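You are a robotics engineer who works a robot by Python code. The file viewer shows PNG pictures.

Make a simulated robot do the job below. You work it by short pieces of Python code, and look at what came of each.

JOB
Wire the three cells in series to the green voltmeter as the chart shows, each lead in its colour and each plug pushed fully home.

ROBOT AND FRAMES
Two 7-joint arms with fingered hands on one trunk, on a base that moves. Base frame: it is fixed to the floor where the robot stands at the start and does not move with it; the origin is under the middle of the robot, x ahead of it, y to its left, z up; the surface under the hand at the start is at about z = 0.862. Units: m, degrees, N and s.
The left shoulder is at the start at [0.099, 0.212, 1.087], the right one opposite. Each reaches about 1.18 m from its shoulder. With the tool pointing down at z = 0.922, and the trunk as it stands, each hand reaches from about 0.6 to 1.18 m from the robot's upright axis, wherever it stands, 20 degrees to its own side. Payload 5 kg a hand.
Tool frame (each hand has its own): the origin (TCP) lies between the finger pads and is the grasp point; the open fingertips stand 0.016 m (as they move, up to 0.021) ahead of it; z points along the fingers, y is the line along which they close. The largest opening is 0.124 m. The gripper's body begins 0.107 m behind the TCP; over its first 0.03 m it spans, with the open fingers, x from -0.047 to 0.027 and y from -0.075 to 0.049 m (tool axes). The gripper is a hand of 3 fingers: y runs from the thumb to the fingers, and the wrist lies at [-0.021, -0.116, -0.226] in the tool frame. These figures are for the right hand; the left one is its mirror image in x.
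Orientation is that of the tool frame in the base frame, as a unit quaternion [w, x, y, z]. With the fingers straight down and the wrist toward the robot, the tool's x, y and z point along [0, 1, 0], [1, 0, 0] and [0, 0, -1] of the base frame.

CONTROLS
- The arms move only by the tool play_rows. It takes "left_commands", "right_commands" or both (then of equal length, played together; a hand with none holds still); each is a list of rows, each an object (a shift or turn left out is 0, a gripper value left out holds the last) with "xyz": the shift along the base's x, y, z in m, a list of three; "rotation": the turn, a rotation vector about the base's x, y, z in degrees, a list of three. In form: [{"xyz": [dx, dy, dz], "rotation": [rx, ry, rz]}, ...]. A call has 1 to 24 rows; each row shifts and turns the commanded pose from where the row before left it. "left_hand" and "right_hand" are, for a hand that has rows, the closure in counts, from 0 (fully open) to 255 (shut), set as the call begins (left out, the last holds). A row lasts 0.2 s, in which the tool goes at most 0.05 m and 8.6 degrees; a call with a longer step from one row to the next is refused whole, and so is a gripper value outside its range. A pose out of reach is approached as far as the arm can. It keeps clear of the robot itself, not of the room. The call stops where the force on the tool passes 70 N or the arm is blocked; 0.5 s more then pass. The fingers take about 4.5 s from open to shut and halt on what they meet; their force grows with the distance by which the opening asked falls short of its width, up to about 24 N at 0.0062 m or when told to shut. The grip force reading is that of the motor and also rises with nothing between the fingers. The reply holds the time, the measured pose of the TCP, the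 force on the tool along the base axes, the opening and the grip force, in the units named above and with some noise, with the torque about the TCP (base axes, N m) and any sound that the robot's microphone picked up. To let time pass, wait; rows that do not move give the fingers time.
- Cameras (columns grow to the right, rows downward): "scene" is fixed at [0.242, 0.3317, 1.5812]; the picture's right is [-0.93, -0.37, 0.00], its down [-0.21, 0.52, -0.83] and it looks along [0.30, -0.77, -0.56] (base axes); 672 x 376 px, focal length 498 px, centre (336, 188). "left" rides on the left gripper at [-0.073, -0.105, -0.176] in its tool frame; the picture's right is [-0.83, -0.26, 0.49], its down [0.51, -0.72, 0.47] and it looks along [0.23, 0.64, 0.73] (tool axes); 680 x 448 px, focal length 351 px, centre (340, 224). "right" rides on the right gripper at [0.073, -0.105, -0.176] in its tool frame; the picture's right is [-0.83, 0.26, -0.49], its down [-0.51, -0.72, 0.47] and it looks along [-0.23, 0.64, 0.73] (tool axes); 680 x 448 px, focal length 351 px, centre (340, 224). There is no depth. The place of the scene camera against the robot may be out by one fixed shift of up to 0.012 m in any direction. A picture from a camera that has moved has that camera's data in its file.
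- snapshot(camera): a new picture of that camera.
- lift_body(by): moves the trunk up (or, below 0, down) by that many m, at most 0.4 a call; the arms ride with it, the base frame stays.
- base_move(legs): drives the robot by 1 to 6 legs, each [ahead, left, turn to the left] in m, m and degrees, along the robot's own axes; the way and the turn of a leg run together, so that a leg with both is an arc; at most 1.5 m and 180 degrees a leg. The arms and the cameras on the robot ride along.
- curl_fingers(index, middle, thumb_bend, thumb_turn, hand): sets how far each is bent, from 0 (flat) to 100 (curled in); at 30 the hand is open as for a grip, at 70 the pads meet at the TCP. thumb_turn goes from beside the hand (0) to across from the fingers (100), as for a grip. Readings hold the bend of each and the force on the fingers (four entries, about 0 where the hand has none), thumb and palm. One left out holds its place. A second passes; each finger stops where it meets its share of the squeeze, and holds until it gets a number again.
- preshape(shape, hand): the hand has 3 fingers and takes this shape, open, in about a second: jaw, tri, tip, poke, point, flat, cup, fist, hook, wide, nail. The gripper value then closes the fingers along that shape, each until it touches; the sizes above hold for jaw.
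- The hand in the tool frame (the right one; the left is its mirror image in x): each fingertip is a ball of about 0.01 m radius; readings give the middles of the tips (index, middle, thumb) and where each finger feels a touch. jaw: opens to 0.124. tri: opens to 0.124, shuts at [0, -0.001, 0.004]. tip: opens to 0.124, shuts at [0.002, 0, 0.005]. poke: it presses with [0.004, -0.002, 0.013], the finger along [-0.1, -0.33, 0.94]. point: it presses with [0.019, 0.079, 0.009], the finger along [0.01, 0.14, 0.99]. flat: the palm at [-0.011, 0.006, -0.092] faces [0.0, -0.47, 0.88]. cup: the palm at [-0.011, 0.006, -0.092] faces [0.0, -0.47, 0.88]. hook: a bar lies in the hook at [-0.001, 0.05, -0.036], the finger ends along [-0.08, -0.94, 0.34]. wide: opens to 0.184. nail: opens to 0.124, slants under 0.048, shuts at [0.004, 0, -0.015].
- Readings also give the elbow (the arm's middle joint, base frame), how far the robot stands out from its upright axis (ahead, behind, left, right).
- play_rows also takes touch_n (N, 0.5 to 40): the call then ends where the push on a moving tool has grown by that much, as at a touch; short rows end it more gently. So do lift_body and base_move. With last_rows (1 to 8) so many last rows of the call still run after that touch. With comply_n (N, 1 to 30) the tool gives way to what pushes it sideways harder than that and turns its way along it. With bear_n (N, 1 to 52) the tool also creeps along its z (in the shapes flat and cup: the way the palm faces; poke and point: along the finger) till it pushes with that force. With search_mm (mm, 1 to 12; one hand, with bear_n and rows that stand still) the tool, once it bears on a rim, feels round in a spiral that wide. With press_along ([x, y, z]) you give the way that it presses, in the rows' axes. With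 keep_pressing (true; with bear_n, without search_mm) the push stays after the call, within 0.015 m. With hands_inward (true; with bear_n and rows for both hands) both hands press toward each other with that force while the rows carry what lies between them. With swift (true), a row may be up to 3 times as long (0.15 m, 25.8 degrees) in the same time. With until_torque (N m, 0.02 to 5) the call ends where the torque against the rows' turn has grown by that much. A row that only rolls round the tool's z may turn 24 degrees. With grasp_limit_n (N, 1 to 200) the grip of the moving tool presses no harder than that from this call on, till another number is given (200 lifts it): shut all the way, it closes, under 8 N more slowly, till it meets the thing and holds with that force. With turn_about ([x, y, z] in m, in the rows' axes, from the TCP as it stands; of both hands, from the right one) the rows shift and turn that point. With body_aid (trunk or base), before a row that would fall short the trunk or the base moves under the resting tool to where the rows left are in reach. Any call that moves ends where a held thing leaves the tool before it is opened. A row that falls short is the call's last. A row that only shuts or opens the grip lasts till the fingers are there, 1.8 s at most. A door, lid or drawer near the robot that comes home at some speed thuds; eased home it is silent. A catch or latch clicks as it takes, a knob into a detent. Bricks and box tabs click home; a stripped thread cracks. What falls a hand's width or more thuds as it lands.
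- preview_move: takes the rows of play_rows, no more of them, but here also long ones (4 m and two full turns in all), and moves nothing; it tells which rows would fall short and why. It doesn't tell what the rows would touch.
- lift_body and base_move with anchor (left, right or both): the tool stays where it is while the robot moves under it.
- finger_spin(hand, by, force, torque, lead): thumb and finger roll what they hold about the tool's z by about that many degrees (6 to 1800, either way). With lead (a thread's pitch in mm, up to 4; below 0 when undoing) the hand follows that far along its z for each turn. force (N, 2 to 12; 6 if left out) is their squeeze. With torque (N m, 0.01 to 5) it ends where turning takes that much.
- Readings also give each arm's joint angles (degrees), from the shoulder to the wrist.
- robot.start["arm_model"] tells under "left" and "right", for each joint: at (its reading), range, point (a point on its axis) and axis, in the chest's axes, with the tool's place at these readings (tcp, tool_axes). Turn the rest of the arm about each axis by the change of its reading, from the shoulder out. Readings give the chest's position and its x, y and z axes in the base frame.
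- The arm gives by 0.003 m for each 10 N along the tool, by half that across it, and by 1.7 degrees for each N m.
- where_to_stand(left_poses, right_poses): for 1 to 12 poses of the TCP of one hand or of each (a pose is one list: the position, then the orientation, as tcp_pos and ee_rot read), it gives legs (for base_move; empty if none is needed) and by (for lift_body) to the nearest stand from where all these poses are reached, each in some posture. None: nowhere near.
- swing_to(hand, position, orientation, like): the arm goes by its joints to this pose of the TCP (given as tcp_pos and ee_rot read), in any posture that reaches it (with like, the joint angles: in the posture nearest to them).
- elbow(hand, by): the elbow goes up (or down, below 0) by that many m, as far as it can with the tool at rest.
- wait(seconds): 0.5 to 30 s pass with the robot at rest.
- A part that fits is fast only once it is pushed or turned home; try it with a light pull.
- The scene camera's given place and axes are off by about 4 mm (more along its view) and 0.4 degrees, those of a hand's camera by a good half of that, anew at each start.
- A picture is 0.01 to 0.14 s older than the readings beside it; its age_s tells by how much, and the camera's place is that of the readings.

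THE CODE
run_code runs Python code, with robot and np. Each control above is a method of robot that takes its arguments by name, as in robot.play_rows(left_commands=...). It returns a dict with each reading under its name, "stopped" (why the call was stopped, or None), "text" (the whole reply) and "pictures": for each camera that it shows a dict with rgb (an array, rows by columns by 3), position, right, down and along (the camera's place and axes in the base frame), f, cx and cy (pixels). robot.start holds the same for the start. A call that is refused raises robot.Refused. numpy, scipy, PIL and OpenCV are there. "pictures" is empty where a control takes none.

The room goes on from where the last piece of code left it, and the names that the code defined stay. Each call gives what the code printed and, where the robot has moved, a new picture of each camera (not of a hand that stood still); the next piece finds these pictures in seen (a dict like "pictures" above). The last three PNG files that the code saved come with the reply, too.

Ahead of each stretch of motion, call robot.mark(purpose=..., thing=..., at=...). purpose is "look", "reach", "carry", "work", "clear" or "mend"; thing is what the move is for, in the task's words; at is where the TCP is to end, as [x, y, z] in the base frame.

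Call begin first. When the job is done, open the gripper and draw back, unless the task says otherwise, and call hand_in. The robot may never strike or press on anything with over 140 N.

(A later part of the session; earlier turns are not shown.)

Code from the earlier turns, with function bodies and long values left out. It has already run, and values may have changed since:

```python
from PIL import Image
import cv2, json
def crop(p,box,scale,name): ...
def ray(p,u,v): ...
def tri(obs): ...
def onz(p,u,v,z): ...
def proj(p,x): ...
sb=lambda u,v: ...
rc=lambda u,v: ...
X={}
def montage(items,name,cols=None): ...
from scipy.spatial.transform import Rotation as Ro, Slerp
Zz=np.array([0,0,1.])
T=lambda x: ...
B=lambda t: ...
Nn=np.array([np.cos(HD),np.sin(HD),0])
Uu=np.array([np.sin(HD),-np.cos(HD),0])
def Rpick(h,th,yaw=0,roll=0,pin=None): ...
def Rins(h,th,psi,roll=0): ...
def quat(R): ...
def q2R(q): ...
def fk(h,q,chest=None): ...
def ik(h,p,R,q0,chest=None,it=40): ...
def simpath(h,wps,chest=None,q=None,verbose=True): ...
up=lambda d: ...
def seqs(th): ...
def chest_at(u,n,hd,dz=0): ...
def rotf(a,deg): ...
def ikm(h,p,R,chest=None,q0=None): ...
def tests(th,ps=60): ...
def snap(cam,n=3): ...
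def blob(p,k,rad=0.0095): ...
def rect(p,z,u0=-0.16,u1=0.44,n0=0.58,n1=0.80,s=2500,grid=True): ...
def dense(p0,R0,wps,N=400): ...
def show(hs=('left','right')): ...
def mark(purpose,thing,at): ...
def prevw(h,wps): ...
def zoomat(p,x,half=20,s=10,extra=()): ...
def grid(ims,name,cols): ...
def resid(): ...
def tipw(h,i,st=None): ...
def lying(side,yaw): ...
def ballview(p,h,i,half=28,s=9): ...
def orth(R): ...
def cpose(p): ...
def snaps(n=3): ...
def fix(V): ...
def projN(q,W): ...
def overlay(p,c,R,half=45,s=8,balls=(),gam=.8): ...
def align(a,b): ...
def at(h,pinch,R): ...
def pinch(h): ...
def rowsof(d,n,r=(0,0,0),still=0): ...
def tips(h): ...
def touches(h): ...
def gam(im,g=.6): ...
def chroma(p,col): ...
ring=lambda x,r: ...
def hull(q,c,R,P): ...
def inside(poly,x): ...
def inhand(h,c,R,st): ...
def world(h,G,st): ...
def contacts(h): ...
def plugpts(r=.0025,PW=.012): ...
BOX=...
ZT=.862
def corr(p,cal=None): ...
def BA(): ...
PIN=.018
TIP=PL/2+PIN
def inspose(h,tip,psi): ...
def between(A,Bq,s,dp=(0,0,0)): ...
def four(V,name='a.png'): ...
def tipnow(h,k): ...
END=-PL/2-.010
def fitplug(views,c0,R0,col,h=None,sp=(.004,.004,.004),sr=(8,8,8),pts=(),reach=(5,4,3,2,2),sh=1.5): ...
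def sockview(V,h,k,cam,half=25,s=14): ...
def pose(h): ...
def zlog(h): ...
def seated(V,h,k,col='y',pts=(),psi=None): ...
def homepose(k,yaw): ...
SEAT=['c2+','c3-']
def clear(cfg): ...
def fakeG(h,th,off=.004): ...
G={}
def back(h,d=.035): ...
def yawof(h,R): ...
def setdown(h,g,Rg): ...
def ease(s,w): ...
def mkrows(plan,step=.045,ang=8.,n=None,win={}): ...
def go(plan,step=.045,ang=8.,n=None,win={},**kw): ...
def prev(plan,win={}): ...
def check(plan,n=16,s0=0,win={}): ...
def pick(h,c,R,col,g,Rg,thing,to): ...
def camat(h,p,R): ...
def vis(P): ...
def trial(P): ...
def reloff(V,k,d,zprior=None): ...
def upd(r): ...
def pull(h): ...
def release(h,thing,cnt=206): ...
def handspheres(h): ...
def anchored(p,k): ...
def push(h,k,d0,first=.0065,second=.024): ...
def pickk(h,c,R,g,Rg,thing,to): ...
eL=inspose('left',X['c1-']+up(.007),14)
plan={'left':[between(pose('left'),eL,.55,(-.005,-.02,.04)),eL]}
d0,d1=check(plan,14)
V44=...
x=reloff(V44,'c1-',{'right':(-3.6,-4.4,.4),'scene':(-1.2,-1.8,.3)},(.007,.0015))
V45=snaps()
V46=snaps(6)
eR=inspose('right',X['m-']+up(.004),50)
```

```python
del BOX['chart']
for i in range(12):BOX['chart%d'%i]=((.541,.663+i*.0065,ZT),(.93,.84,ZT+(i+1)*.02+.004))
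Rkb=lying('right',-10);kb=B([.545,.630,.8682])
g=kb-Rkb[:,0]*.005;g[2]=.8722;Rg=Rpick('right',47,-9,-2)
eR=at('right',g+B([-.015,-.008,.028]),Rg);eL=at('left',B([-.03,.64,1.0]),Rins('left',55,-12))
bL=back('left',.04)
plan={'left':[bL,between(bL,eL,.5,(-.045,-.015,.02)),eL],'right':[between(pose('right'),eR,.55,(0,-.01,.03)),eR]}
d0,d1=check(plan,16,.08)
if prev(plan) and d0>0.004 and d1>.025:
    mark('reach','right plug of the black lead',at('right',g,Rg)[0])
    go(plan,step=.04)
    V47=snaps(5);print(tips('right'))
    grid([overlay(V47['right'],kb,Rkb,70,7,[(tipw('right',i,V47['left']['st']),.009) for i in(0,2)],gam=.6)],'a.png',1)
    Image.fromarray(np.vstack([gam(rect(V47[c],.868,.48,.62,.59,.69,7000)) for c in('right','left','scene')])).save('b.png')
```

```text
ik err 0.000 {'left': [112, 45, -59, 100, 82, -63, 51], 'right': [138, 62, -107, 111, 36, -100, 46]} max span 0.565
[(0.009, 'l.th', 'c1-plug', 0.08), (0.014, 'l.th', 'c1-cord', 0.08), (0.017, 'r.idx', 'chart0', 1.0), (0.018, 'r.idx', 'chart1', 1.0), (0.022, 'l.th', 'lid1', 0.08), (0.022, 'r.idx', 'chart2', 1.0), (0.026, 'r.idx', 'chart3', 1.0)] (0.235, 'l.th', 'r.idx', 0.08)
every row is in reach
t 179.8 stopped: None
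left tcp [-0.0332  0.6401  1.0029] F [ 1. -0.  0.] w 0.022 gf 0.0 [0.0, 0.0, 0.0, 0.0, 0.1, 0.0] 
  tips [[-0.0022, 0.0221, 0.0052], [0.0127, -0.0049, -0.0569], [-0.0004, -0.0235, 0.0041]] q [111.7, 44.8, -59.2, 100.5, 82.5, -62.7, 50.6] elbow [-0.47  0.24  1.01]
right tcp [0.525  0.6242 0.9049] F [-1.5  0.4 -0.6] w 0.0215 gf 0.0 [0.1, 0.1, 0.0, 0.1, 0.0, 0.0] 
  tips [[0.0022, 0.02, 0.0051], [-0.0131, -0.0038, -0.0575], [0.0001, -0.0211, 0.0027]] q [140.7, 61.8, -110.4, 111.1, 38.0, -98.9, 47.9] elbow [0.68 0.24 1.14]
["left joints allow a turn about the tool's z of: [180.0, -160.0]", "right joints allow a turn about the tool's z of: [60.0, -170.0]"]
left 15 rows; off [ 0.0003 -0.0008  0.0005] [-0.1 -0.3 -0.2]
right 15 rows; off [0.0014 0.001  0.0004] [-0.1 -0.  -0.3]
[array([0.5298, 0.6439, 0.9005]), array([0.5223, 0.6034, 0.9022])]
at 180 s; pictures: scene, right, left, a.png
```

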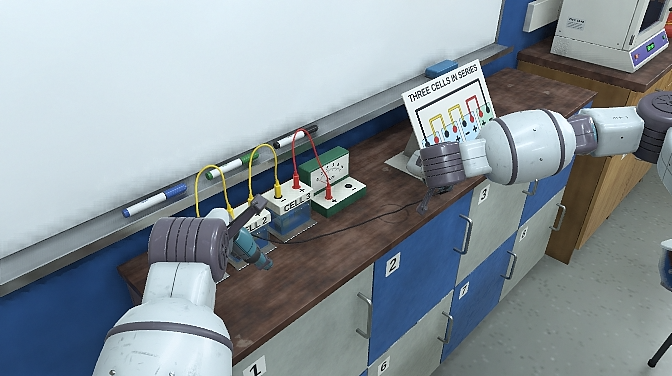

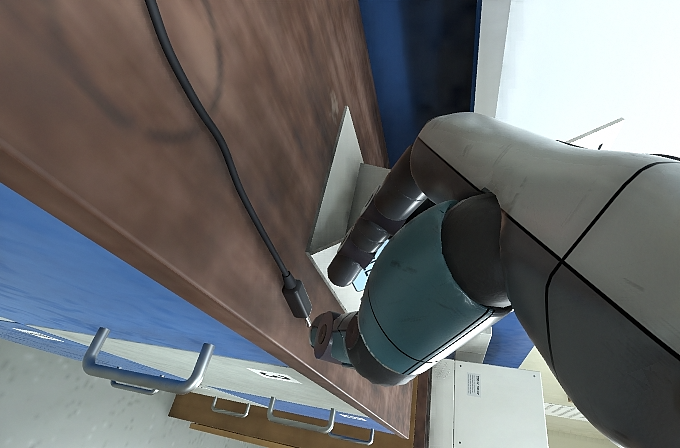

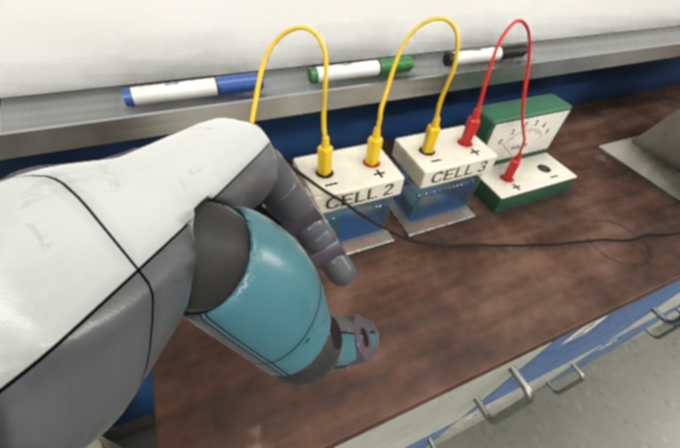

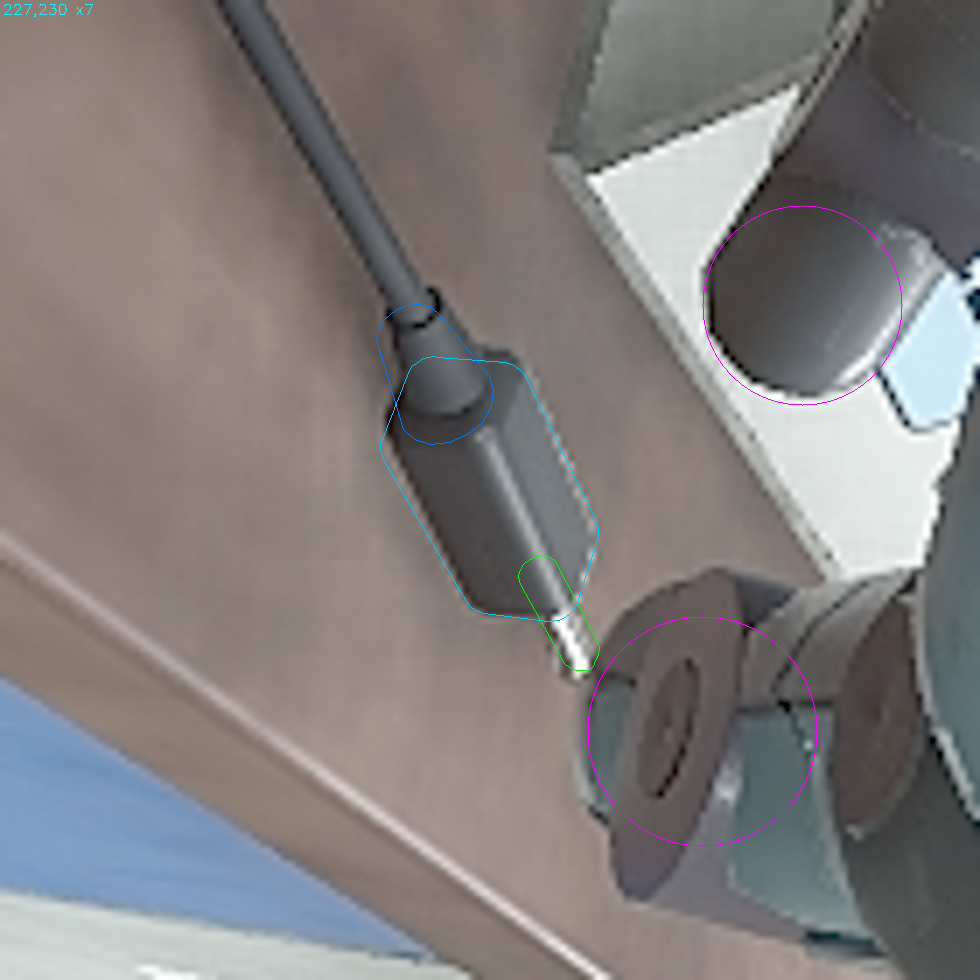

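```python
q=corr(V47['right']);t=onz(q,227+580/7,230+676/7,.8682);e=onz(q,227+414/7,230+306/7,.8682);print(T(t),T(e),np.linalg.norm(t-e))
print('corner',T(onz(q,227+550/7,230+153/7,.862)),T(onz(q,227+588/7,230+177/7,.866)),T(onz(q,227+828/7,230+578/7,.862)))
o,d=ray(q,227+797/7,230+88/7);o,d=T(o),T(d);print('edge',o+d*(.548-o[0])/d[0])
yw=np.degrees(np.arctan2(*T(t-e)[1::-1]));Rkb=lying('right',yw);kb=(t-Rkb[:,0]*TIP+e-Rkb[:,0]*END)/2;print(yw,T(kb))
g=kb-Rkb[:,0]*.006-Rkb[:,1]*.002;g[2]=.8722;Rg=Rpick('right',47,yw+2,-2)
check({'right':[at('right',g,Rg)]},5)
```

```text
[0.5769 0.6226 0.8682] [0.5191 0.6368 0.8682] 0.059610814119594055
corner [0.5497 0.6695 0.862 ] [0.5519 0.6681 0.866 ] [0.6768 0.6696 0.862 ]
edge [0.548  0.6778 0.8885]
-13.866140539169942 [0.5441 0.6307 0.8682]
ik err 0.000 {'left': [112, 45, -59, 100, 83, -63, 50], 'right': [137, 61, -109, 108, 36, -99, 49]} max span 0.583
[(-0.002, 'r.idx', 'chart0', 1.0), (0.002, 'r.idx', 'chart1', 1.0), (0.006, 'r.idx', 'chart2', 1.0), (0.007, 'r.idx', 'table', 1.0), (0.011, 'r.mid', 'chart3', 1.0), (0.015, 'r.mid', 'chart4', 1.0), (0.02, 'r.mid', 'chart5', 1.0)] (0.333, 'l.th', 'r.cam', 0.0)
at 180 s; pictures: none, as the robot has not moved
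```

```python
for i in range(12):BOX['chart%d'%i]=((.548,.667+i*.0065,ZT),(.93,.84,ZT+(i+1)*.02+.004))
d0,d1=check({'right':[at('right',g,Rg)]},5)
if d0>.003:V48=pickk('right',kb,Rkb,g,Rg,'black plug to the meter minus socket',X['m-']+up(.045))
```

```text
ik err 0.000 {'left': [112, 45, -59, 100, 83, -63, 50], 'right': [137, 61, -109, 108, 36, -99, 49]} max span 0.583
[(0.006, 'r.idx', 'chart0', 1.0), (0.007, 'r.idx', 'table', 1.0), (0.01, 'r.idx', 'chart1', 1.0), (0.014, 'r.idx', 'chart2', 1.0), (0.019, 'r.idx', 'chart3', 1.0), (0.023, 'r.mid', 'chart4', 1.0), (0.027, 'r.mid', 'chart5', 1.0)] (0.333, 'l.th', 'r.cam', 0.0)
t 182.0 stopped: None
right tcp [0.5322 0.6302 0.8773] F [-0.7  0.4  2.7] w 0.0184 gf 0.1 [0.6, 0.1, 0.1, 0.0, 2.4, 0.0] 
  tips [[0.0022, 0.02, 0.0051], [-0.0131, -0.0038, -0.0575], [-0.0013, -0.0211, 0.0038]] q [139.5, 60.9, -112.4, 108.7, 37.6, -98.0, 50.6] elbow [0.68 0.25 1.13]
['left_mean force: [-0.36, 0.48, -0.1]', 'right_mean force: [0.06, 0.44, 2.64]', 'right_touch: [[0.0061, 0.0222, 0.0168], -, [0.0034, -0.0252, 0.0165]]', "right joints allow a turn about the tool's z of: [60.0, -170.0]"]
[array([0.5396, 0.6487, 0.873 ]), array([0.5321, 0.6082, 0.875 ])]
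 z 0.8780 [0.5338 0.6293] F [0.2 1.4 4.6] [15.4, 0.1, 0.0, 0.1, 9.6, 0.1] [[0.0047, 0.0114, 0.0101], None, [-0.0002, -0.0042, 0.0046]] None []
t 185.1 stopped: None
right tcp [0.5348 0.6301 0.891 ] F [-0.4 -0.4 -0.3] w 0.0048 gf 4.4 [5.2, 0.0, 0.1, 0.1, 5.2, 0.1] 
  tips [[0.0027, 0.0134, 0.0065], [-0.0127, -0.0034, -0.0691], [-0.0001, -0.0138, 0.0038]] q [140.3, 61.2, -111.5, 108.9, 38.1, -98.6, 49.2] elbow [0.68 0.24 1.14]
['right_touch: [[0.002, 0.0073, 0.0053], -, [0.0003, -0.0048, 0.0042]]', "right joints allow a turn about the tool's z of: [60.0, -170.0]"]
 contact in plug frame [-0.0082  0.0047  0.0044]
 contact in plug frame [-0.0075 -0.0074  0.006 ]
 axis in tool [-0.6823 -0.0231  0.7307] centre [-0.0004  0.0023  0.0141]
at 185 s; pictures: scene, right, a.png
```

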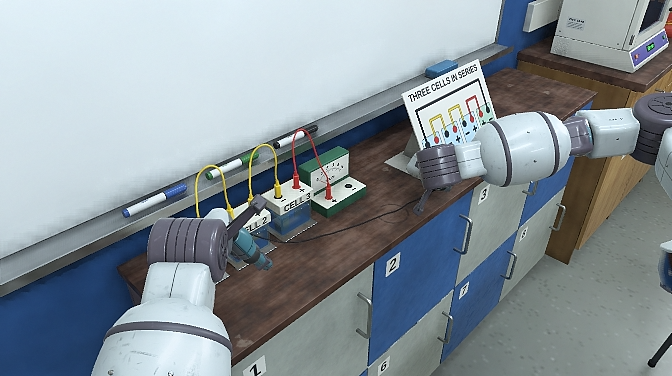

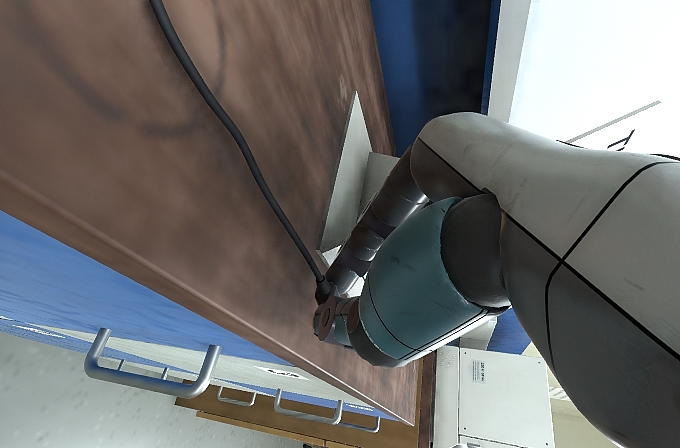

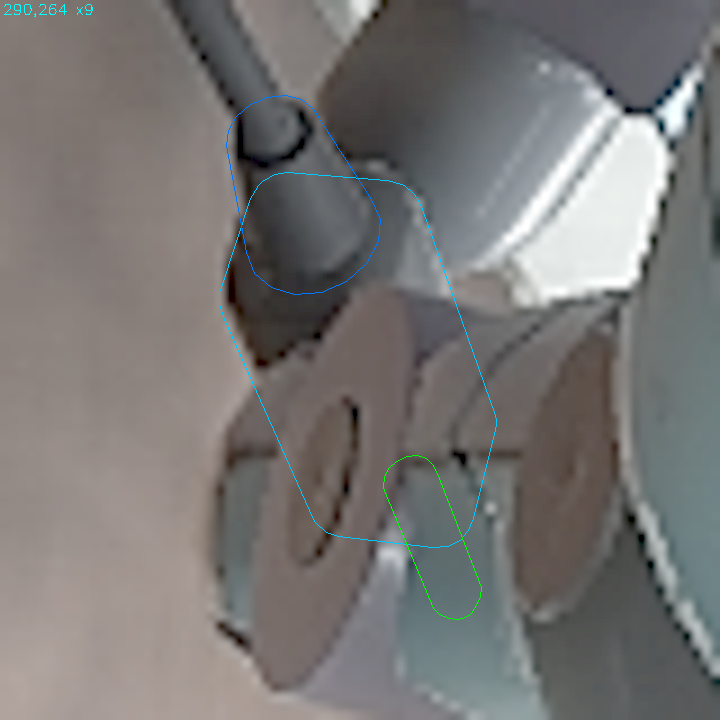

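```python
V=snaps(2)
print(V.keys())
print(T(pose('right')[0]),T(pose('left')[0]))
print(G['right'])
print({k:np.round(T(v),4) for k,v in X.items()})
from PIL import Image
for c in ['scene','left','right']:
    Image.fromarray(np.asarray(V[c]['rgb']).astype(np.uint8)).resize((V[c]['rgb'].shape[1]*2,V[c]['rgb'].shape[0]*2),Image.LANCZOS).save(c+'.png')
```

```text
dict_keys(['scene', 'left', 'right'])
[0.5346 0.6291 0.8913] [-0.0328  0.6402  1.0041]
(array([-0.0004,  0.0023,  0.0141]), array([[-0.6823,  0.0098, -0.731 ],
       [-0.0231,  0.9991,  0.035 ],
       [ 0.7307,  0.0408, -0.6815]]))
{'c1-': array([-0.1026,  0.8061,  0.9572]), 'c1+': array([-0.0488,  0.8063,  0.9571]), 'c2-': array([0.0216, 0.8066, 0.9572]), 'c2+': array([0.0756, 0.807 , 0.957 ]), 'c3-': array([0.1461, 0.8078, 0.9572]), 'c3+': array([0.2002, 0.8077, 0.9571]), 'm+': array([0.2882, 0.7935, 0.8904]), 'm-': array([0.3583, 0.7942, 0.8903]), 'y1a tip': array([-0.1198,  0.7223,  0.8684]), 'y1a body': array([-0.0864,  0.7224,  0.8695]), 'y1b tip': array([0.2155, 0.738 , 0.8683]), 'y1b body': array([0.1809, 0.7357, 0.8695]), 'ra tip': array([-0.0356,  0.6999,  0.8684]), 'ra body': array([-0.0024,  0.6988,  0.8695]), 'rb tip': array([0.3502, 0.6989, 0.8683]), 'rb body': array([0.3155, 0.6991, 0.8695]), 'y2b tip': array([0.2131, 0.6515, 0.8683]), 'y2b body': array([0.1791, 0.654 , 0.8695]), 'c1 foot': array([-0.1271,  0.7644,  0.8654]), 'c1 foot2': array([-0.0248,  0.7649,  0.8654]), 'c3 foot': array([0.1224, 0.7646, 0.8653]), 'c3 foot2': array([0.2249, 0.7661, 0.8653]), 'meter top fl': array([0.2554, 0.823 , 0.9652]), 'meter top fr': array([0.3913, 0.825 , 0.9651]), 'meter top br': array([0.3915, 0.8618, 0.9652]), 'meter top bl': array([0.2543, 0.8615, 0.9652]), 'meter fl': array([0.254 , 0.7622, 0.8911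]), 'meter fr': array([0.3922, 0.7638, 0.891 ]), 'c1 lid fl': array([-0.1253,  0.773 ,  0.9564]), 'c1 lid fr': array([-0.0255,  0.7738,  0.9564]), 'c1 lid br': array([-0.0275,  0.8387,  0.9565]), 'c1 lid bl': array([-0.1262,  0.8382,  0.9565]), 'blue marker end': array([-0.0089,  0.91  ,  1.0091]), 'green end': array([0.1778, 0.9106, 1.0087]), 'y2a tip': array([-0.1223,  0.68  ,  0.8684]), 'y2a body': array([-0.0834,  0.6722,  0.8742]), 'ka tip': array([-0.1283,  0.6371,  0.8684]), 'ka body': array([-0.0894,  0.6318,  0.8742]), 'kb tip': array([0.6974, 0.6224, 0.8683]), 'kb body': array([0.6608, 0.6161, 0.8742])}
at 185 s; pictures: scene.png, left.png, right.png
```

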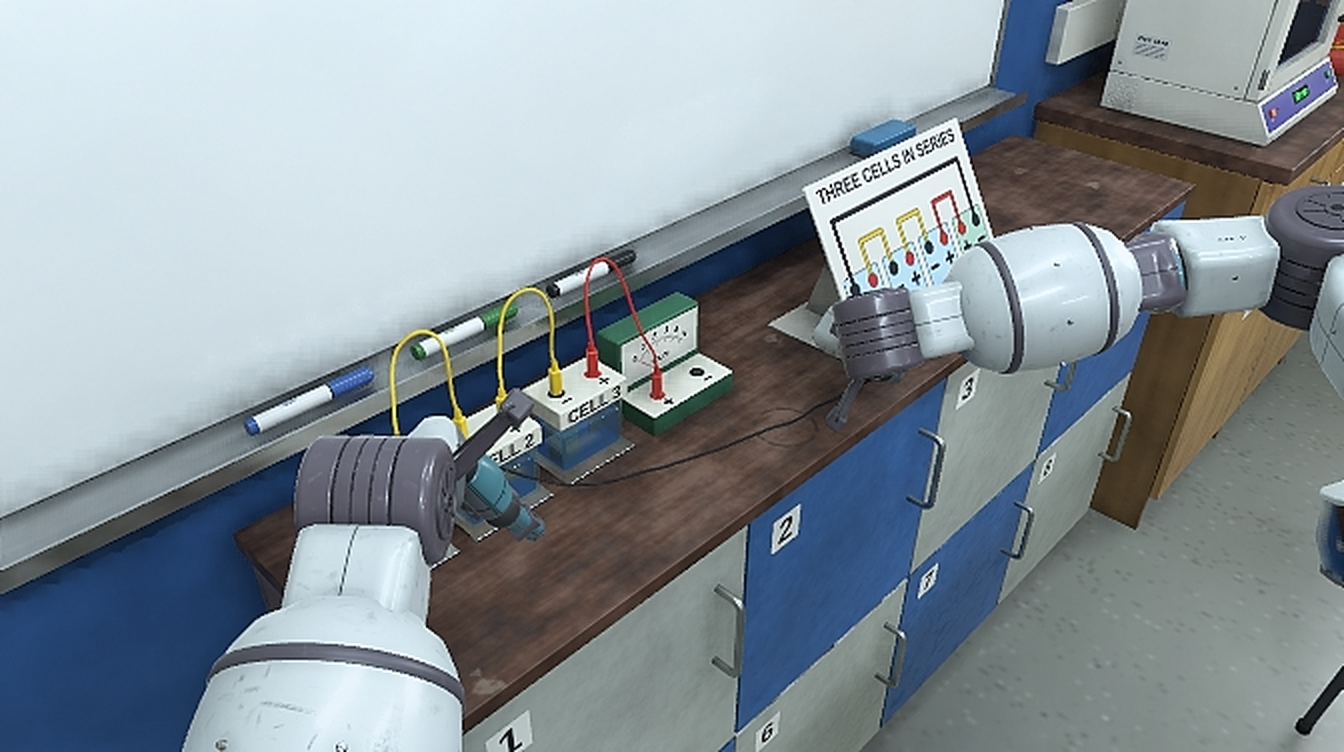

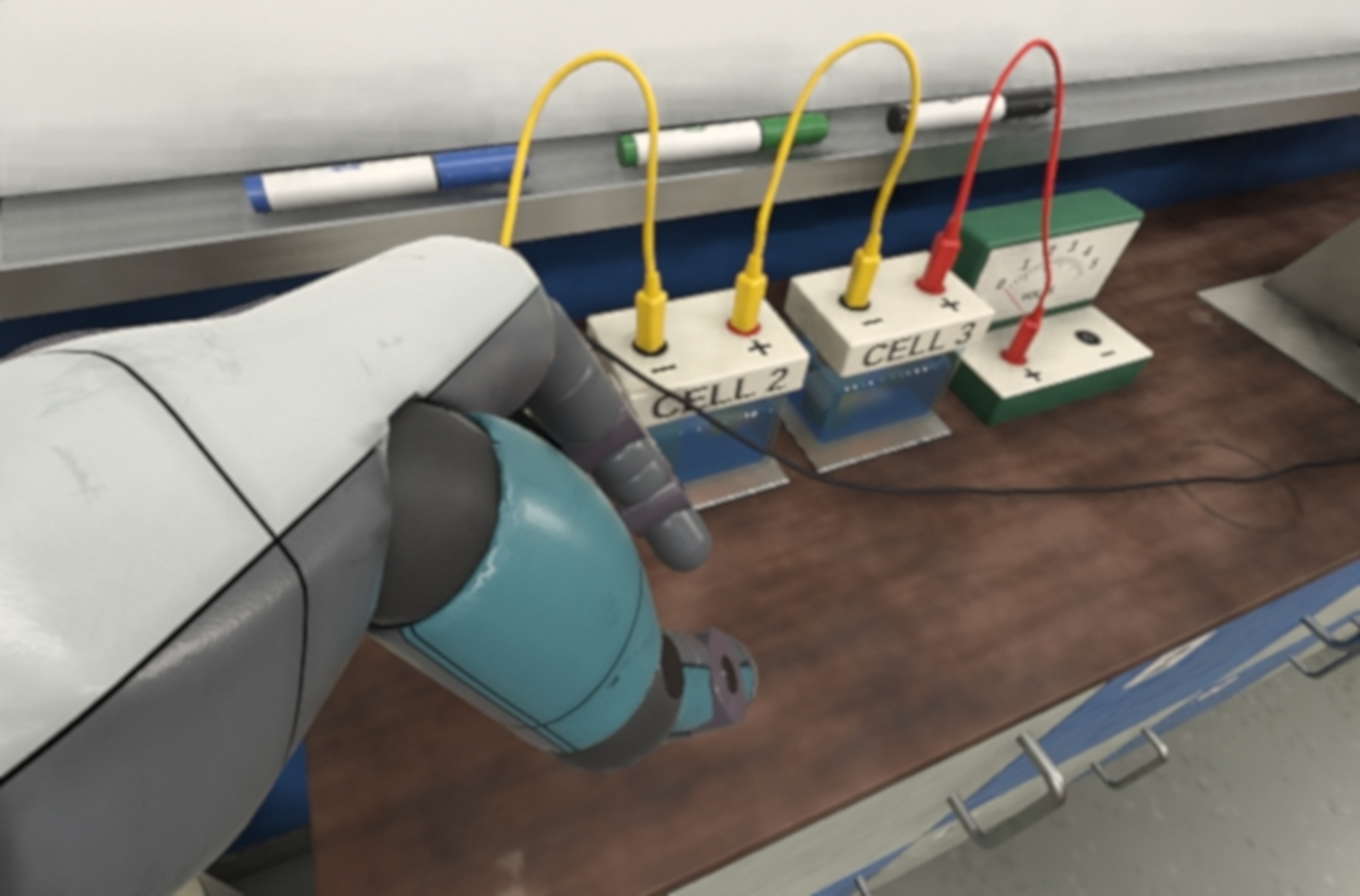

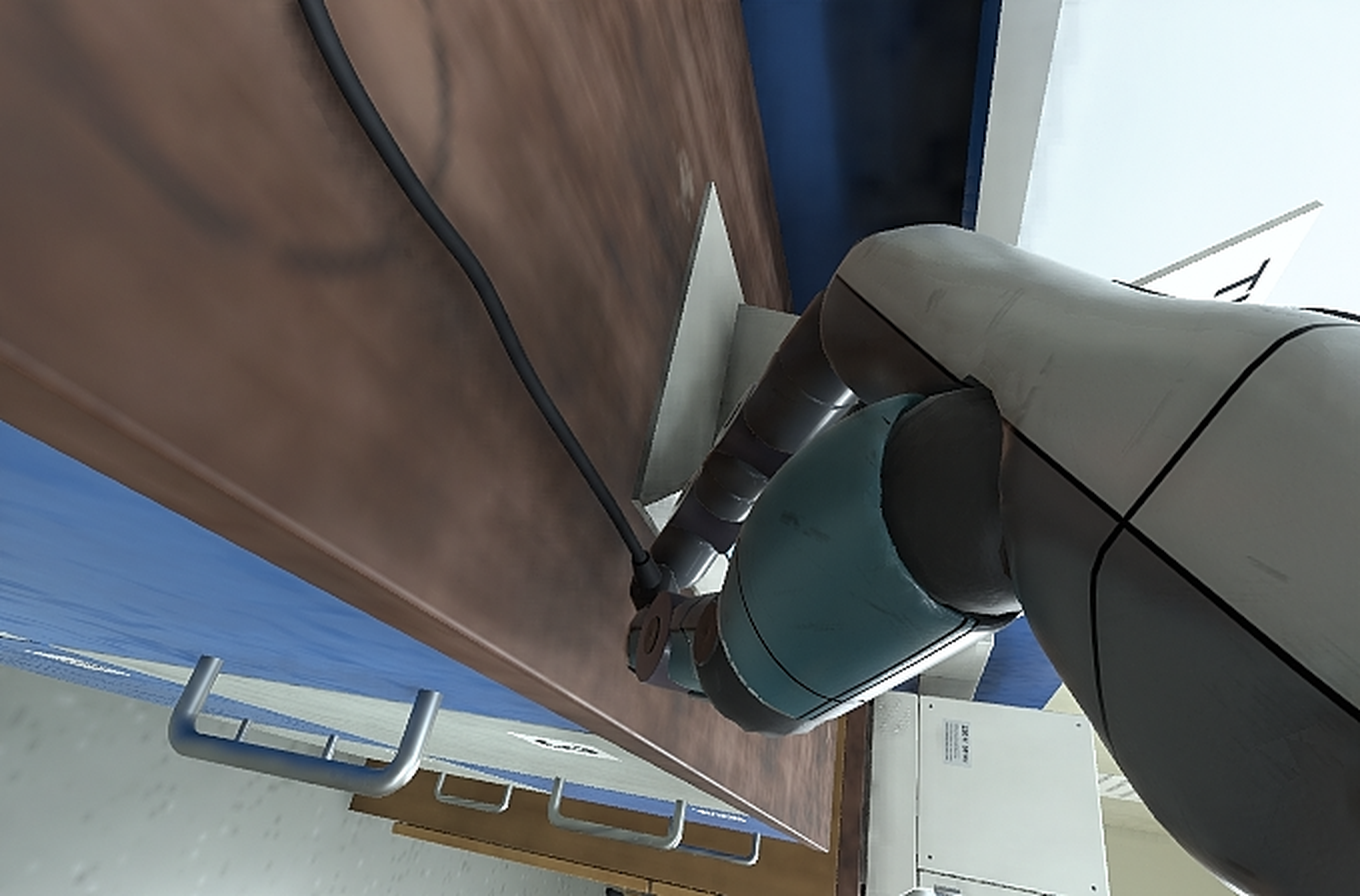

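```python
h='right'
print({k:(np.round(lo,3).tolist(),np.round(hi,3).tolist()) for k,(lo,hi) in BOX.items()})
A0=pose(h)
for psi in (40,55,65,75):
    E=inspose(h,X['m-']+up(.006),psi)
    print('psi',psi,T(E[0]),'z',T(E[1][:,2]),'y',T(E[1][:,1]), 'angle',np.degrees(Ro.from_matrix(E[1]@A0[1].T).magnitude()))
    w1=(B([.495,.632,.925]),between(A0,E,.08)[1])
    w2=(B([.42,.67,.985]),between(A0,E,.55)[1])
    w3=(E[0]+B([0.003,-.03,.035]),between(A0,E,.97)[1])
    plan={h:[w1,w2,w3,E]}
    check(plan,20,0.05)
    check({h:[w1,w2,w3,E,inspose(h,X['m-']-up(PIN+.003),psi)]},1,.99)
```

```text
{'table': ([-0.172, 0.596, 0.0], [1.5, 0.96, 0.862]), 'wall': ([-1.0, 0.955, 0.0], [2.0, 1.2, 2.0]), 'tray': ([-1.0, 0.875, 0.985], [1.4, 0.96, 1.02]), 'meter': ([0.253, 0.761, 0.862], [0.393, 0.86, 0.891]), 'dial': ([0.253, 0.821, 0.862], [0.393, 0.86, 0.967]), 'lid1': ([-0.127, 0.772, 0.938], [-0.027, 0.838, 0.959]), 'jar1': ([-0.123, 0.776, 0.862], [-0.031, 0.834, 0.94]), 'lid2': ([-0.002, 0.772, 0.938], [0.098, 0.838, 0.959]), 'jar2': ([0.002, 0.776, 0.862], [0.094, 0.834, 0.94]), 'lid3': ([0.123, 0.772, 0.938], [0.223, 0.838, 0.959]), 'jar3': ([0.127, 0.776, 0.862], [0.219, 0.834, 0.94]), 'chart0': ([0.548, 0.667, 0.862], [0.93, 0.84, 0.886]), 'chart1': ([0.548, 0.674, 0.862], [0.93, 0.84, 0.906]), 'chart2': ([0.548, 0.68, 0.862], [0.93, 0.84, 0.926]), 'chart3': ([0.548, 0.686, 0.862], [0.93, 0.84, 0.946]), 'chart4': ([0.548, 0.693, 0.862], [0.93, 0.84, 0.966]), 'chart5': ([0.548, 0.7, 0.862], [0.93, 0.84, 0.986]), 'chart6': ([0.548, 0.706, 0.862], [0.93, 0.84, 1.006]), 'chart7': ([0.548, 0.712, 0.862], [0.93, 0.84, 1.026]), 'chart8': ([0.548, 0.719, 0.862], [0.93, 0.84, 1.046]), 'chart9': ([0.548, 0.726, 0.862], [0.93, 0.84, 1.066]), 'chart10': ([0.548, 0.732, 0.862], [0.93, 0.84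, 1.086]), 'chart11': ([0.548, 0.738, 0.862], [0.93, 0.84, 1.106])}
psi 40 [0.3638 0.7863 0.9398] z [-0.5119  0.4517 -0.7307] y [0.6426 0.7658 0.0231] angle 92.5277675794247
ik err 0.000 {'left': [112, 45, -60, 100, 83, -62, 51], 'right': [122, 63, -84, 100, 46, -53, 111]} max span 0.561
[(0.004, 'r.idx', 'dial', 1.0), (0.005, 'r.pin', 'pin-meter', 1.0), (0.022, 'r.idx', 'chart0', 0.05), (0.023, 'r.idx', 'chart1', 0.05), (0.027, 'r.idx', 'chart2', 0.05), (0.027, 'r.pin', 'pin-dial', 1.0), (0.031, 'r.idx', 'chart3', 0.05)] (0.296, 'l.th', 'r.cam', 0.24)
ik err 0.000 {'left': [113, 45, -60, 100, 83, -62, 51], 'right': [113, 63, -76, 100, 43, -54, 110]} max span 0.432
[(0.0, 'r.pin', 'pin-meter', 0.99), (0.004, 'r.idx', 'dial', 0.99), (0.007, 'r.pin', 'pin-table', 1.0), (0.008, 'r.th', 'meter', 1.0), (0.027, 'r.pin', 'pin-dial', 0.99), (0.045, 'r.th', 'm+plug', 0.99), (0.047, 'r.th', 'table', 1.0)] (0.349, 'l.idx', 'r.cam', 1.0)
psi 55 [0.3616 0.7852 0.9398] z [-0.3776  0.5688 -0.7307] y [0.8189 0.5734 0.0231] angle 96.4898321360951
ik err 0.000 {'left': [112, 45, -60, 100, 83, -62, 51], 'right': [122, 60, -85, 103, 37, -69, 127]} max span 0.560
[(0.005, 'r.pin', 'pin-meter', 1.0), (0.01, 'r.idx', 'dial', 1.0), (0.023, 'r.idx', 'chart0', 0.05), (0.023, 'r.idx', 'chart1', 0.05), (0.027, 'r.pin', 'pin-dial', 1.0), (0.028, 'r.idx', 'chart2', 0.05), (0.032, 'r.idx', 'chart3', 0.05)] (0.289, 'l.th', 'r.cam', 0.29)
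ik err 0.000 {'left': [113, 45, -60, 100, 83, -62, 51], 'right': [106, 58, -66, 103, 32, -72, 122]} max span 0.430
[(0.0, 'r.pin', 'pin-meter', 0.99), (0.007, 'r.pin', 'pin-table', 1.0), (0.008, 'r.th', 'meter', 1.0), (0.01, 'r.idx', 'dial', 0.99), (0.027, 'r.pin', 'pin-dial', 0.99), (0.039, 'r.th', 'm+plug', 0.99), (0.045, 'r.th', 'm+cord', 0.99)] (0.315, 'l.idx', 'r.cam', 1.0)
psi 65 [0.36   0.7847 0.9398] z [-0.2731  0.6257 -0.7307] y [0.9061 0.4225 0.0231] angle 100.01970739433312
ik err 0.000 {'left': [112, 45, -60, 100, 83, -62, 51], 'right': [123, 56, -85, 103, 34, -79, 136]} max span 0.559
[(0.005, 'r.pin', 'pin-meter', 1.0), (0.013, 'r.idx', 'dial', 1.0), (0.023, 'r.idx', 'chart0', 0.05), (0.024, 'r.idx', 'chart1', 0.05), (0.027, 'r.pin', 'pin-dial', 1.0), (0.028, 'r.idx', 'chart2', 0.05), (0.032, 'r.idx', 'chart3', 0.05)] (0.284, 'l.th', 'r.cam', 0.29)
ik err 0.000 {'left': [113, 45, -60, 100, 83, -62, 51], 'right': [100, 52, -58, 103, 24, -85, 125]} max span 0.428
[(0.0, 'r.pin', 'pin-meter', 0.99), (0.007, 'r.pin', 'pin-table', 1.0), (0.008, 'r.th', 'meter', 1.0), (0.013, 'r.idx', 'dial', 0.99), (0.027, 'r.pin', 'pin-dial', 0.99), (0.035, 'r.th', 'm+plug', 0.99), (0.041, 'r.th', 'm+cord', 0.99)] (0.294, 'l.idx', 'r.cam', 1.0)
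psi 75 [0.3583 0.7846 0.9398] z [-0.1603  0.6636 -0.7307] y [0.9657 0.2587 0.0231] angle 104.17274657598819
ik err 0.000 {'left': [112, 45, -60, 100, 83, -62, 51], 'right': [123, 52, -86, 102, 33, -89, 143]} max span 0.559
[(0.005, 'r.pin', 'pin-meter', 1.0), (0.017, 'r.idx', 'dial', 1.0), (0.024, 'r.idx', 'chart0', 0.05), (0.024, 'r.idx', 'chart1', 0.05), (0.027, 'r.pin', 'pin-dial', 1.0), (0.028, 'r.idx', 'chart2', 0.05), (0.032, 'r.idx', 'chart3', 0.05)] (0.267, 'l.idx', 'r.wrist', 1.0)
ik err 0.000 {'left': [113, 45, -60, 100, 83, -62, 51], 'right': [96, 46, -51, 102, 16, -96, 127]} max span 0.427
[(0.0, 'r.pin', 'pin-meter', 0.99), (0.007, 'r.pin', 'pin-table', 1.0), (0.008, 'r.th', 'meter', 1.0), (0.017, 'r.idx', 'dial', 0.99), (0.027, 'r.pin', 'pin-dial', 0.99), (0.032, 'r.th', 'm+plug', 0.99), (0.037, 'r.th', 'm+cord', 0.99)] (0.261, 'l.idx', 'r.wrist', 1.0)
at 185 s; pictures: none, as the robot has not moved
```

```python
h='right';A0=pose(h);psi=55
E=inspose(h,X['m-']+up(.007),psi)
w1=(B([.495,.634,.925]),between(A0,E,.08)[1])
w2=(B([.425,.685,.98]),between(A0,E,.55)[1])
w3=(E[0]+B([0.005,-.025,.03]),between(A0,E,.97)[1])
plan={h:[w1,w2,w3,E]}
c=check(plan,30,0.05)
if c[0]>=.004 and prev(plan):
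    mark('carry','black lead plug to the voltmeter minus socket',E[0])
    r=go(plan,step=.025,ang=6.5,grasp_limit_n=17)
    print(r['stopped'])
    tipnow(h,'m-')
    V=snaps(4)
    grid([sockview(V,h,'m-','left',25,14),sockview(V,h,'m-','scene',20,18),sockview(V,h,'m-','right',35,10)],'a.png',3)
```

```text
ik err 0.000 {'left': [112, 45, -60, 100, 83, -62, 51], 'right': [121, 60, -83, 103, 37, -69, 127]} max span 0.560
[(0.006, 'r.pin', 'pin-meter', 1.0), (0.01, 'r.idx', 'dial', 1.0), (0.022, 'r.idx', 'chart0', 0.05), (0.023, 'r.idx', 'chart1', 0.05), (0.027, 'r.idx', 'chart2', 0.05), (0.027, 'r.pin', 'pin-dial', 1.0), (0.031, 'r.idx', 'chart3', 0.05)] (0.291, 'l.th', 'r.cam', 0.24)
every row is in reach
t 190.0 stopped: None
right tcp [0.3626 0.7868 0.9415] F [ 0.4 -0.4 -0.2] w 0.0041 gf 7.8 [8.4, 0.1, 0.0, 0.0, 8.2, 0.0] 
  tips [[0.0027, 0.0134, 0.0065], [-0.0133, -0.0032, -0.0712], [0.0, -0.0128, 0.0039]] q [126.5, 59.8, -89.9, 103.3, 38.1, -67.7, 129.5] elbow [0.67 0.26 1.09]
['right_touch: [[0.0023, 0.0071, 0.0046], -, [0.0011, -0.0055, 0.0032]]', "right joints allow a turn about the tool's z of: [80.0, -360.0]"]
right 22 rows; off [0.0001 0.0005 0.0007] [ 0.3  0.  -0.1]
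None
right tip - socket [0.0001 0.0007 0.0078] axis [-0.0003  0.0045 -1.    ]
at 190 s; pictures: scene, right
```

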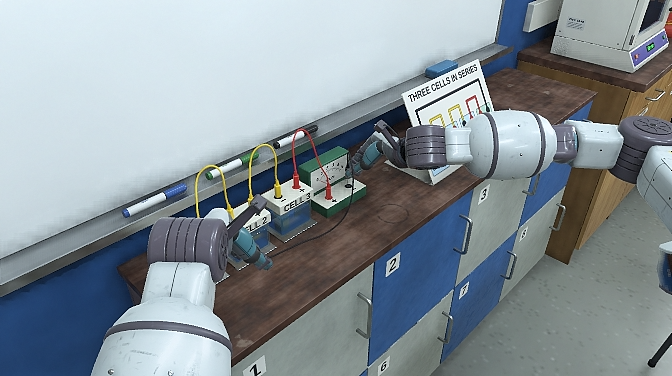

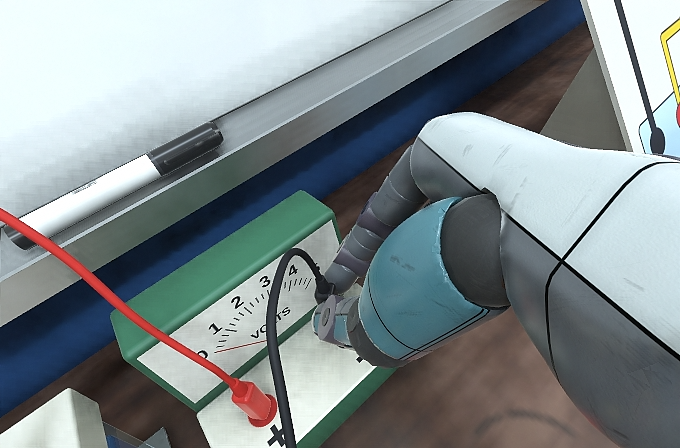

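View /tmp/a.png

```text
The path /tmp/a.png does not exist. Please provide a valid path.
```

```python
V=snaps(5)
grid([sockview(V,h,'m-','left',25,14),sockview(V,h,'m-','scene',20,18)],'b.png',2)
grid([zoomat(V['left'],X['m-']+up(.03),45,8),zoomat(V['scene'],X['m-']+up(.03),36,10)],'c.png',2)
grid([overlay(V[c],*world(h,G[h],V[c]['st']),hf,s) for c,hf,s in(('left',36,9),('scene',27,12),('right',54,6))],'d.png',3)
```

```text
at 190 s; pictures: b.png, c.png, d.png
```

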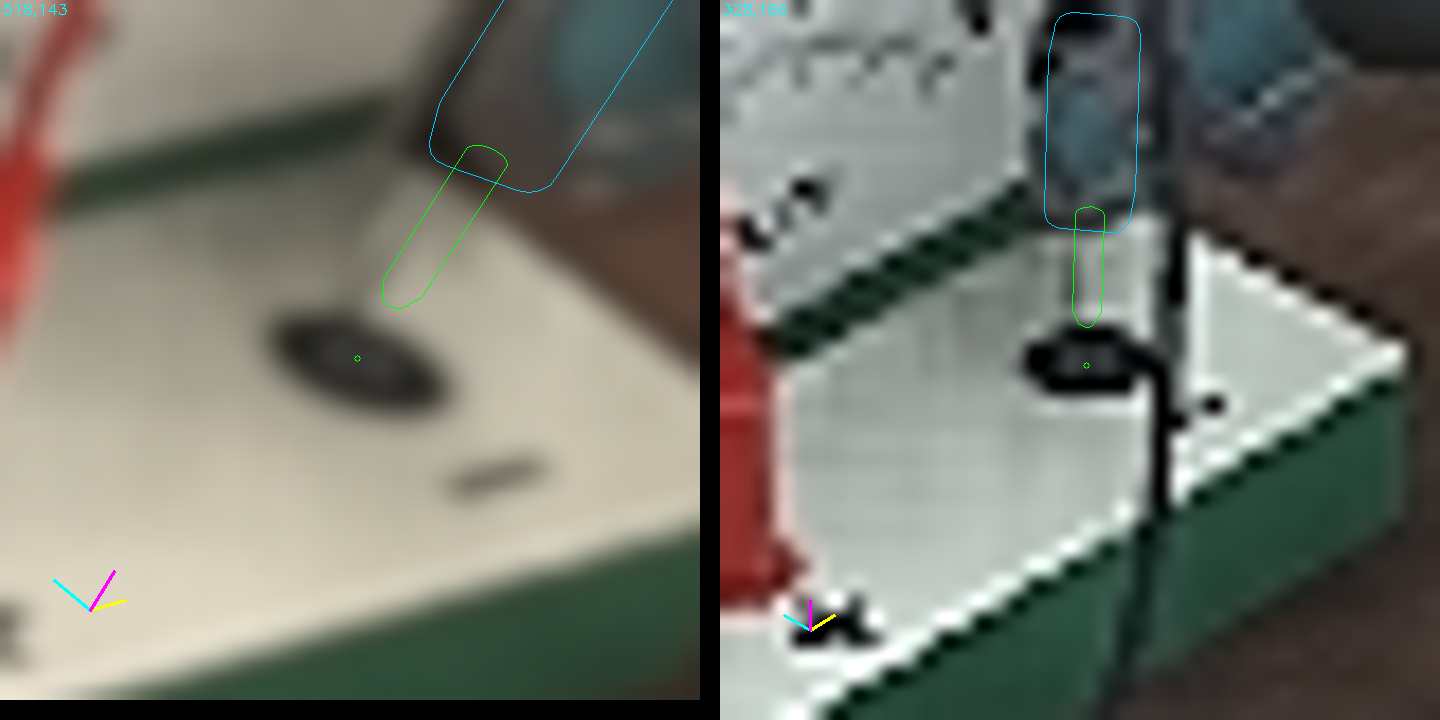

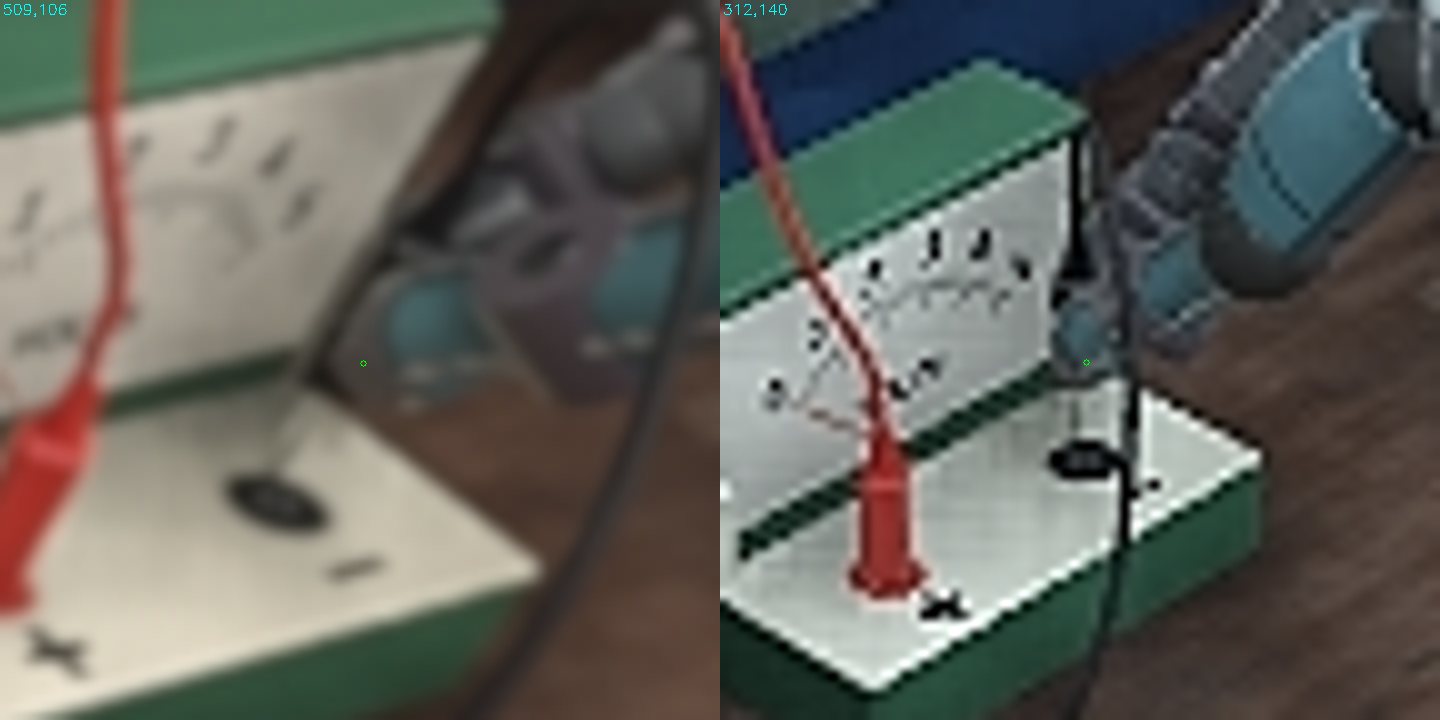

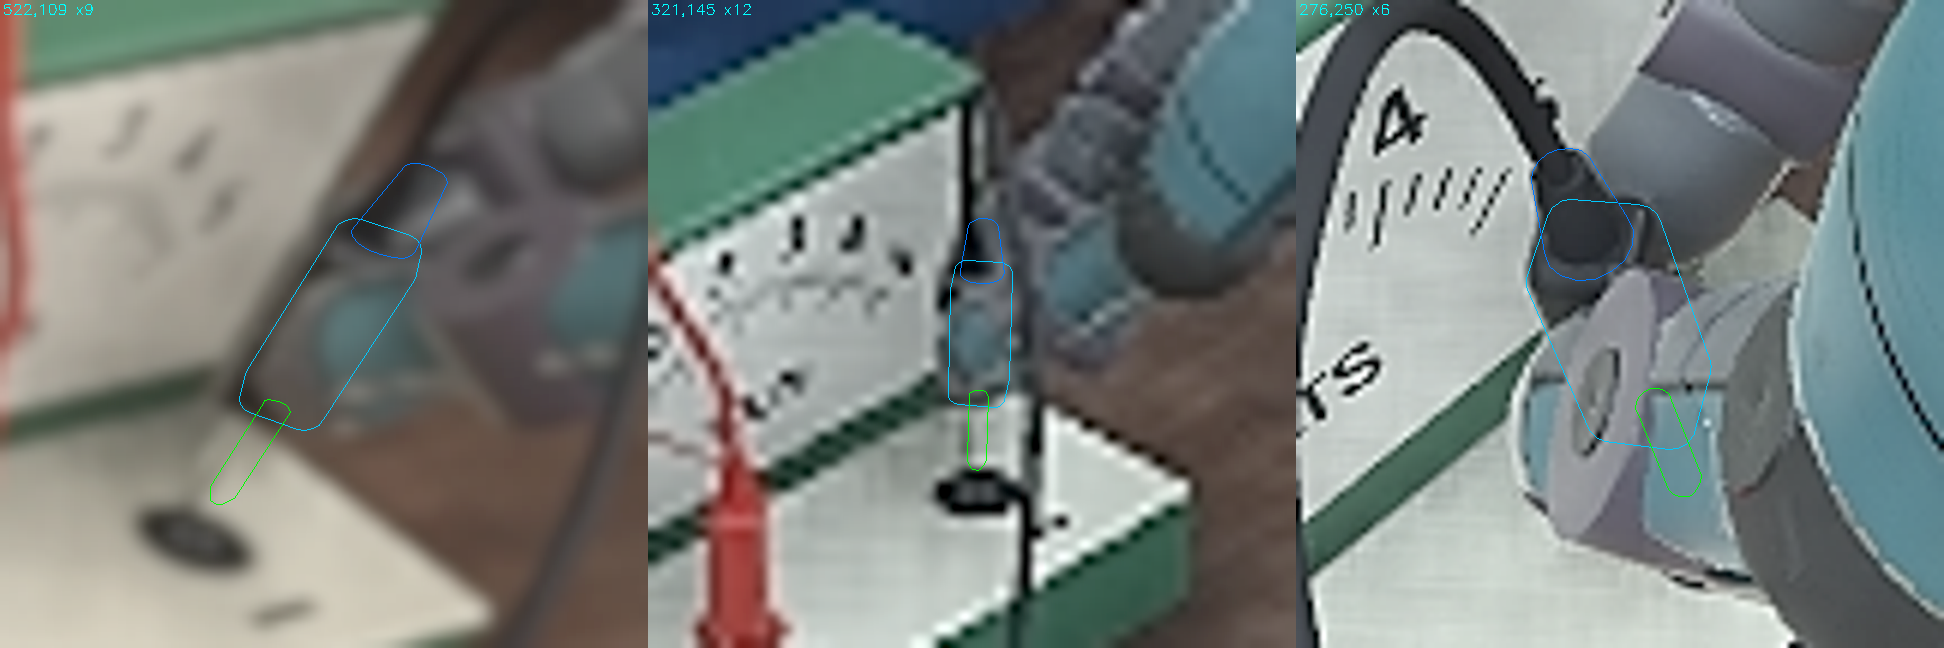

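```python
V=snaps(12)
ims=[]
for cam,half,s in(('left',18,20),('scene',15,24)):
    q=corr(V[cam]);o=proj(q,X['m-']).astype(int)-half+np.array([2,-5])
    a=V[cam]['rgb'][o[1]:o[1]+2*half,o[0]:o[0]+2*half].astype(np.float32)
    im=cv2.resize(a,None,fx=s,fy=s,interpolation=cv2.INTER_CUBIC)
    lo,hi=(90,200) if cam=='left' else (60,230)
    im=np.clip((im-lo)/(hi-lo)*255,0,255).astype(np.uint8)
    cv2.putText(im,'%d,%d x%d'%(o[0],o[1],s),(2,14),0,.5,(0,255,255))
    ims.append(im)
    print(cam,o,proj(q,X['m-']),[((proj(q,X['m-']+d*.001)-proj(q,X['m-']))).round(2) for d in(Uu,Nn,Zz)])
    if cam=='scene':
        g=V[cam]['rgb'].mean(2)
        print('   ',np.arange(342,356))
        for y in range(172,190):print(y,g[y,342:356].round().astype(int))
grid(ims,'b.png',2)
```

```text
left [527 145] [543.5149 168.6307] [array([ 0.51, -0.13]), array([-0.51, -0.42]), array([ 0.35, -0.55])]
scene [335 166] [348.3739 186.3158] [array([ 0.27, -0.16]), array([-0.29, -0.16]), array([ 0.01, -0.33])]
    [342 343 344 345 346 347 348 349 350 351 352 353 354 355]
172 [140 136 150 117  59  83  89  86  66  51  25  58  58  54]
173 [139 137 148  49  73  87  82  72  64  99  24  57  51  77]
174 [140 140 145  57  55  85  75  73  70  47  32  57  50  46]
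175 [141 145 171  67  46  67  72  66 100  67  57  59  69  60]
176 [158 122  26  68  69  43  81  99  94  73  31  47  73  69]
177 [100  25  42  48  77  64  82  42  40  85  43  37  63  58]
178 [ 36  40  40  31  35  48  41  68 163 202 120  24  46  42]
179 [ 38  32  79 101 141 124 145 165 157 178 107   9 193  77]
180 [ 91 114 119  97 124  94 156 136 155 172 120   3 239 213]
181 [138 133 122 118 136  85 145 150 162 177  57   3 226 197]
182 [117 118 114 122 131  76 146 152 161 196  62   0 227 189]
183 [124 127 116 127 138 117 179 190 183 196  61  80 220 190]
184 [125 126 133 154  87  11   2   0  77 194  70  70 220 192]
185 [129 130 127   0  14  50  41  54  11  28  69  72 217 192]
186 [141 142 103   2  20  59  39  54  21  16   2 117 219 191]
187 [156 155 161 106   2   2   2   2   0 173   0 123 235 217]
188 [165 163 159 171 186 166 182 204 207 232   1 109 126   0]
189 [167 163 153 155 161 165 165 167 176 185   0   0 183 218]
at 190 s; pictures: b.png
```

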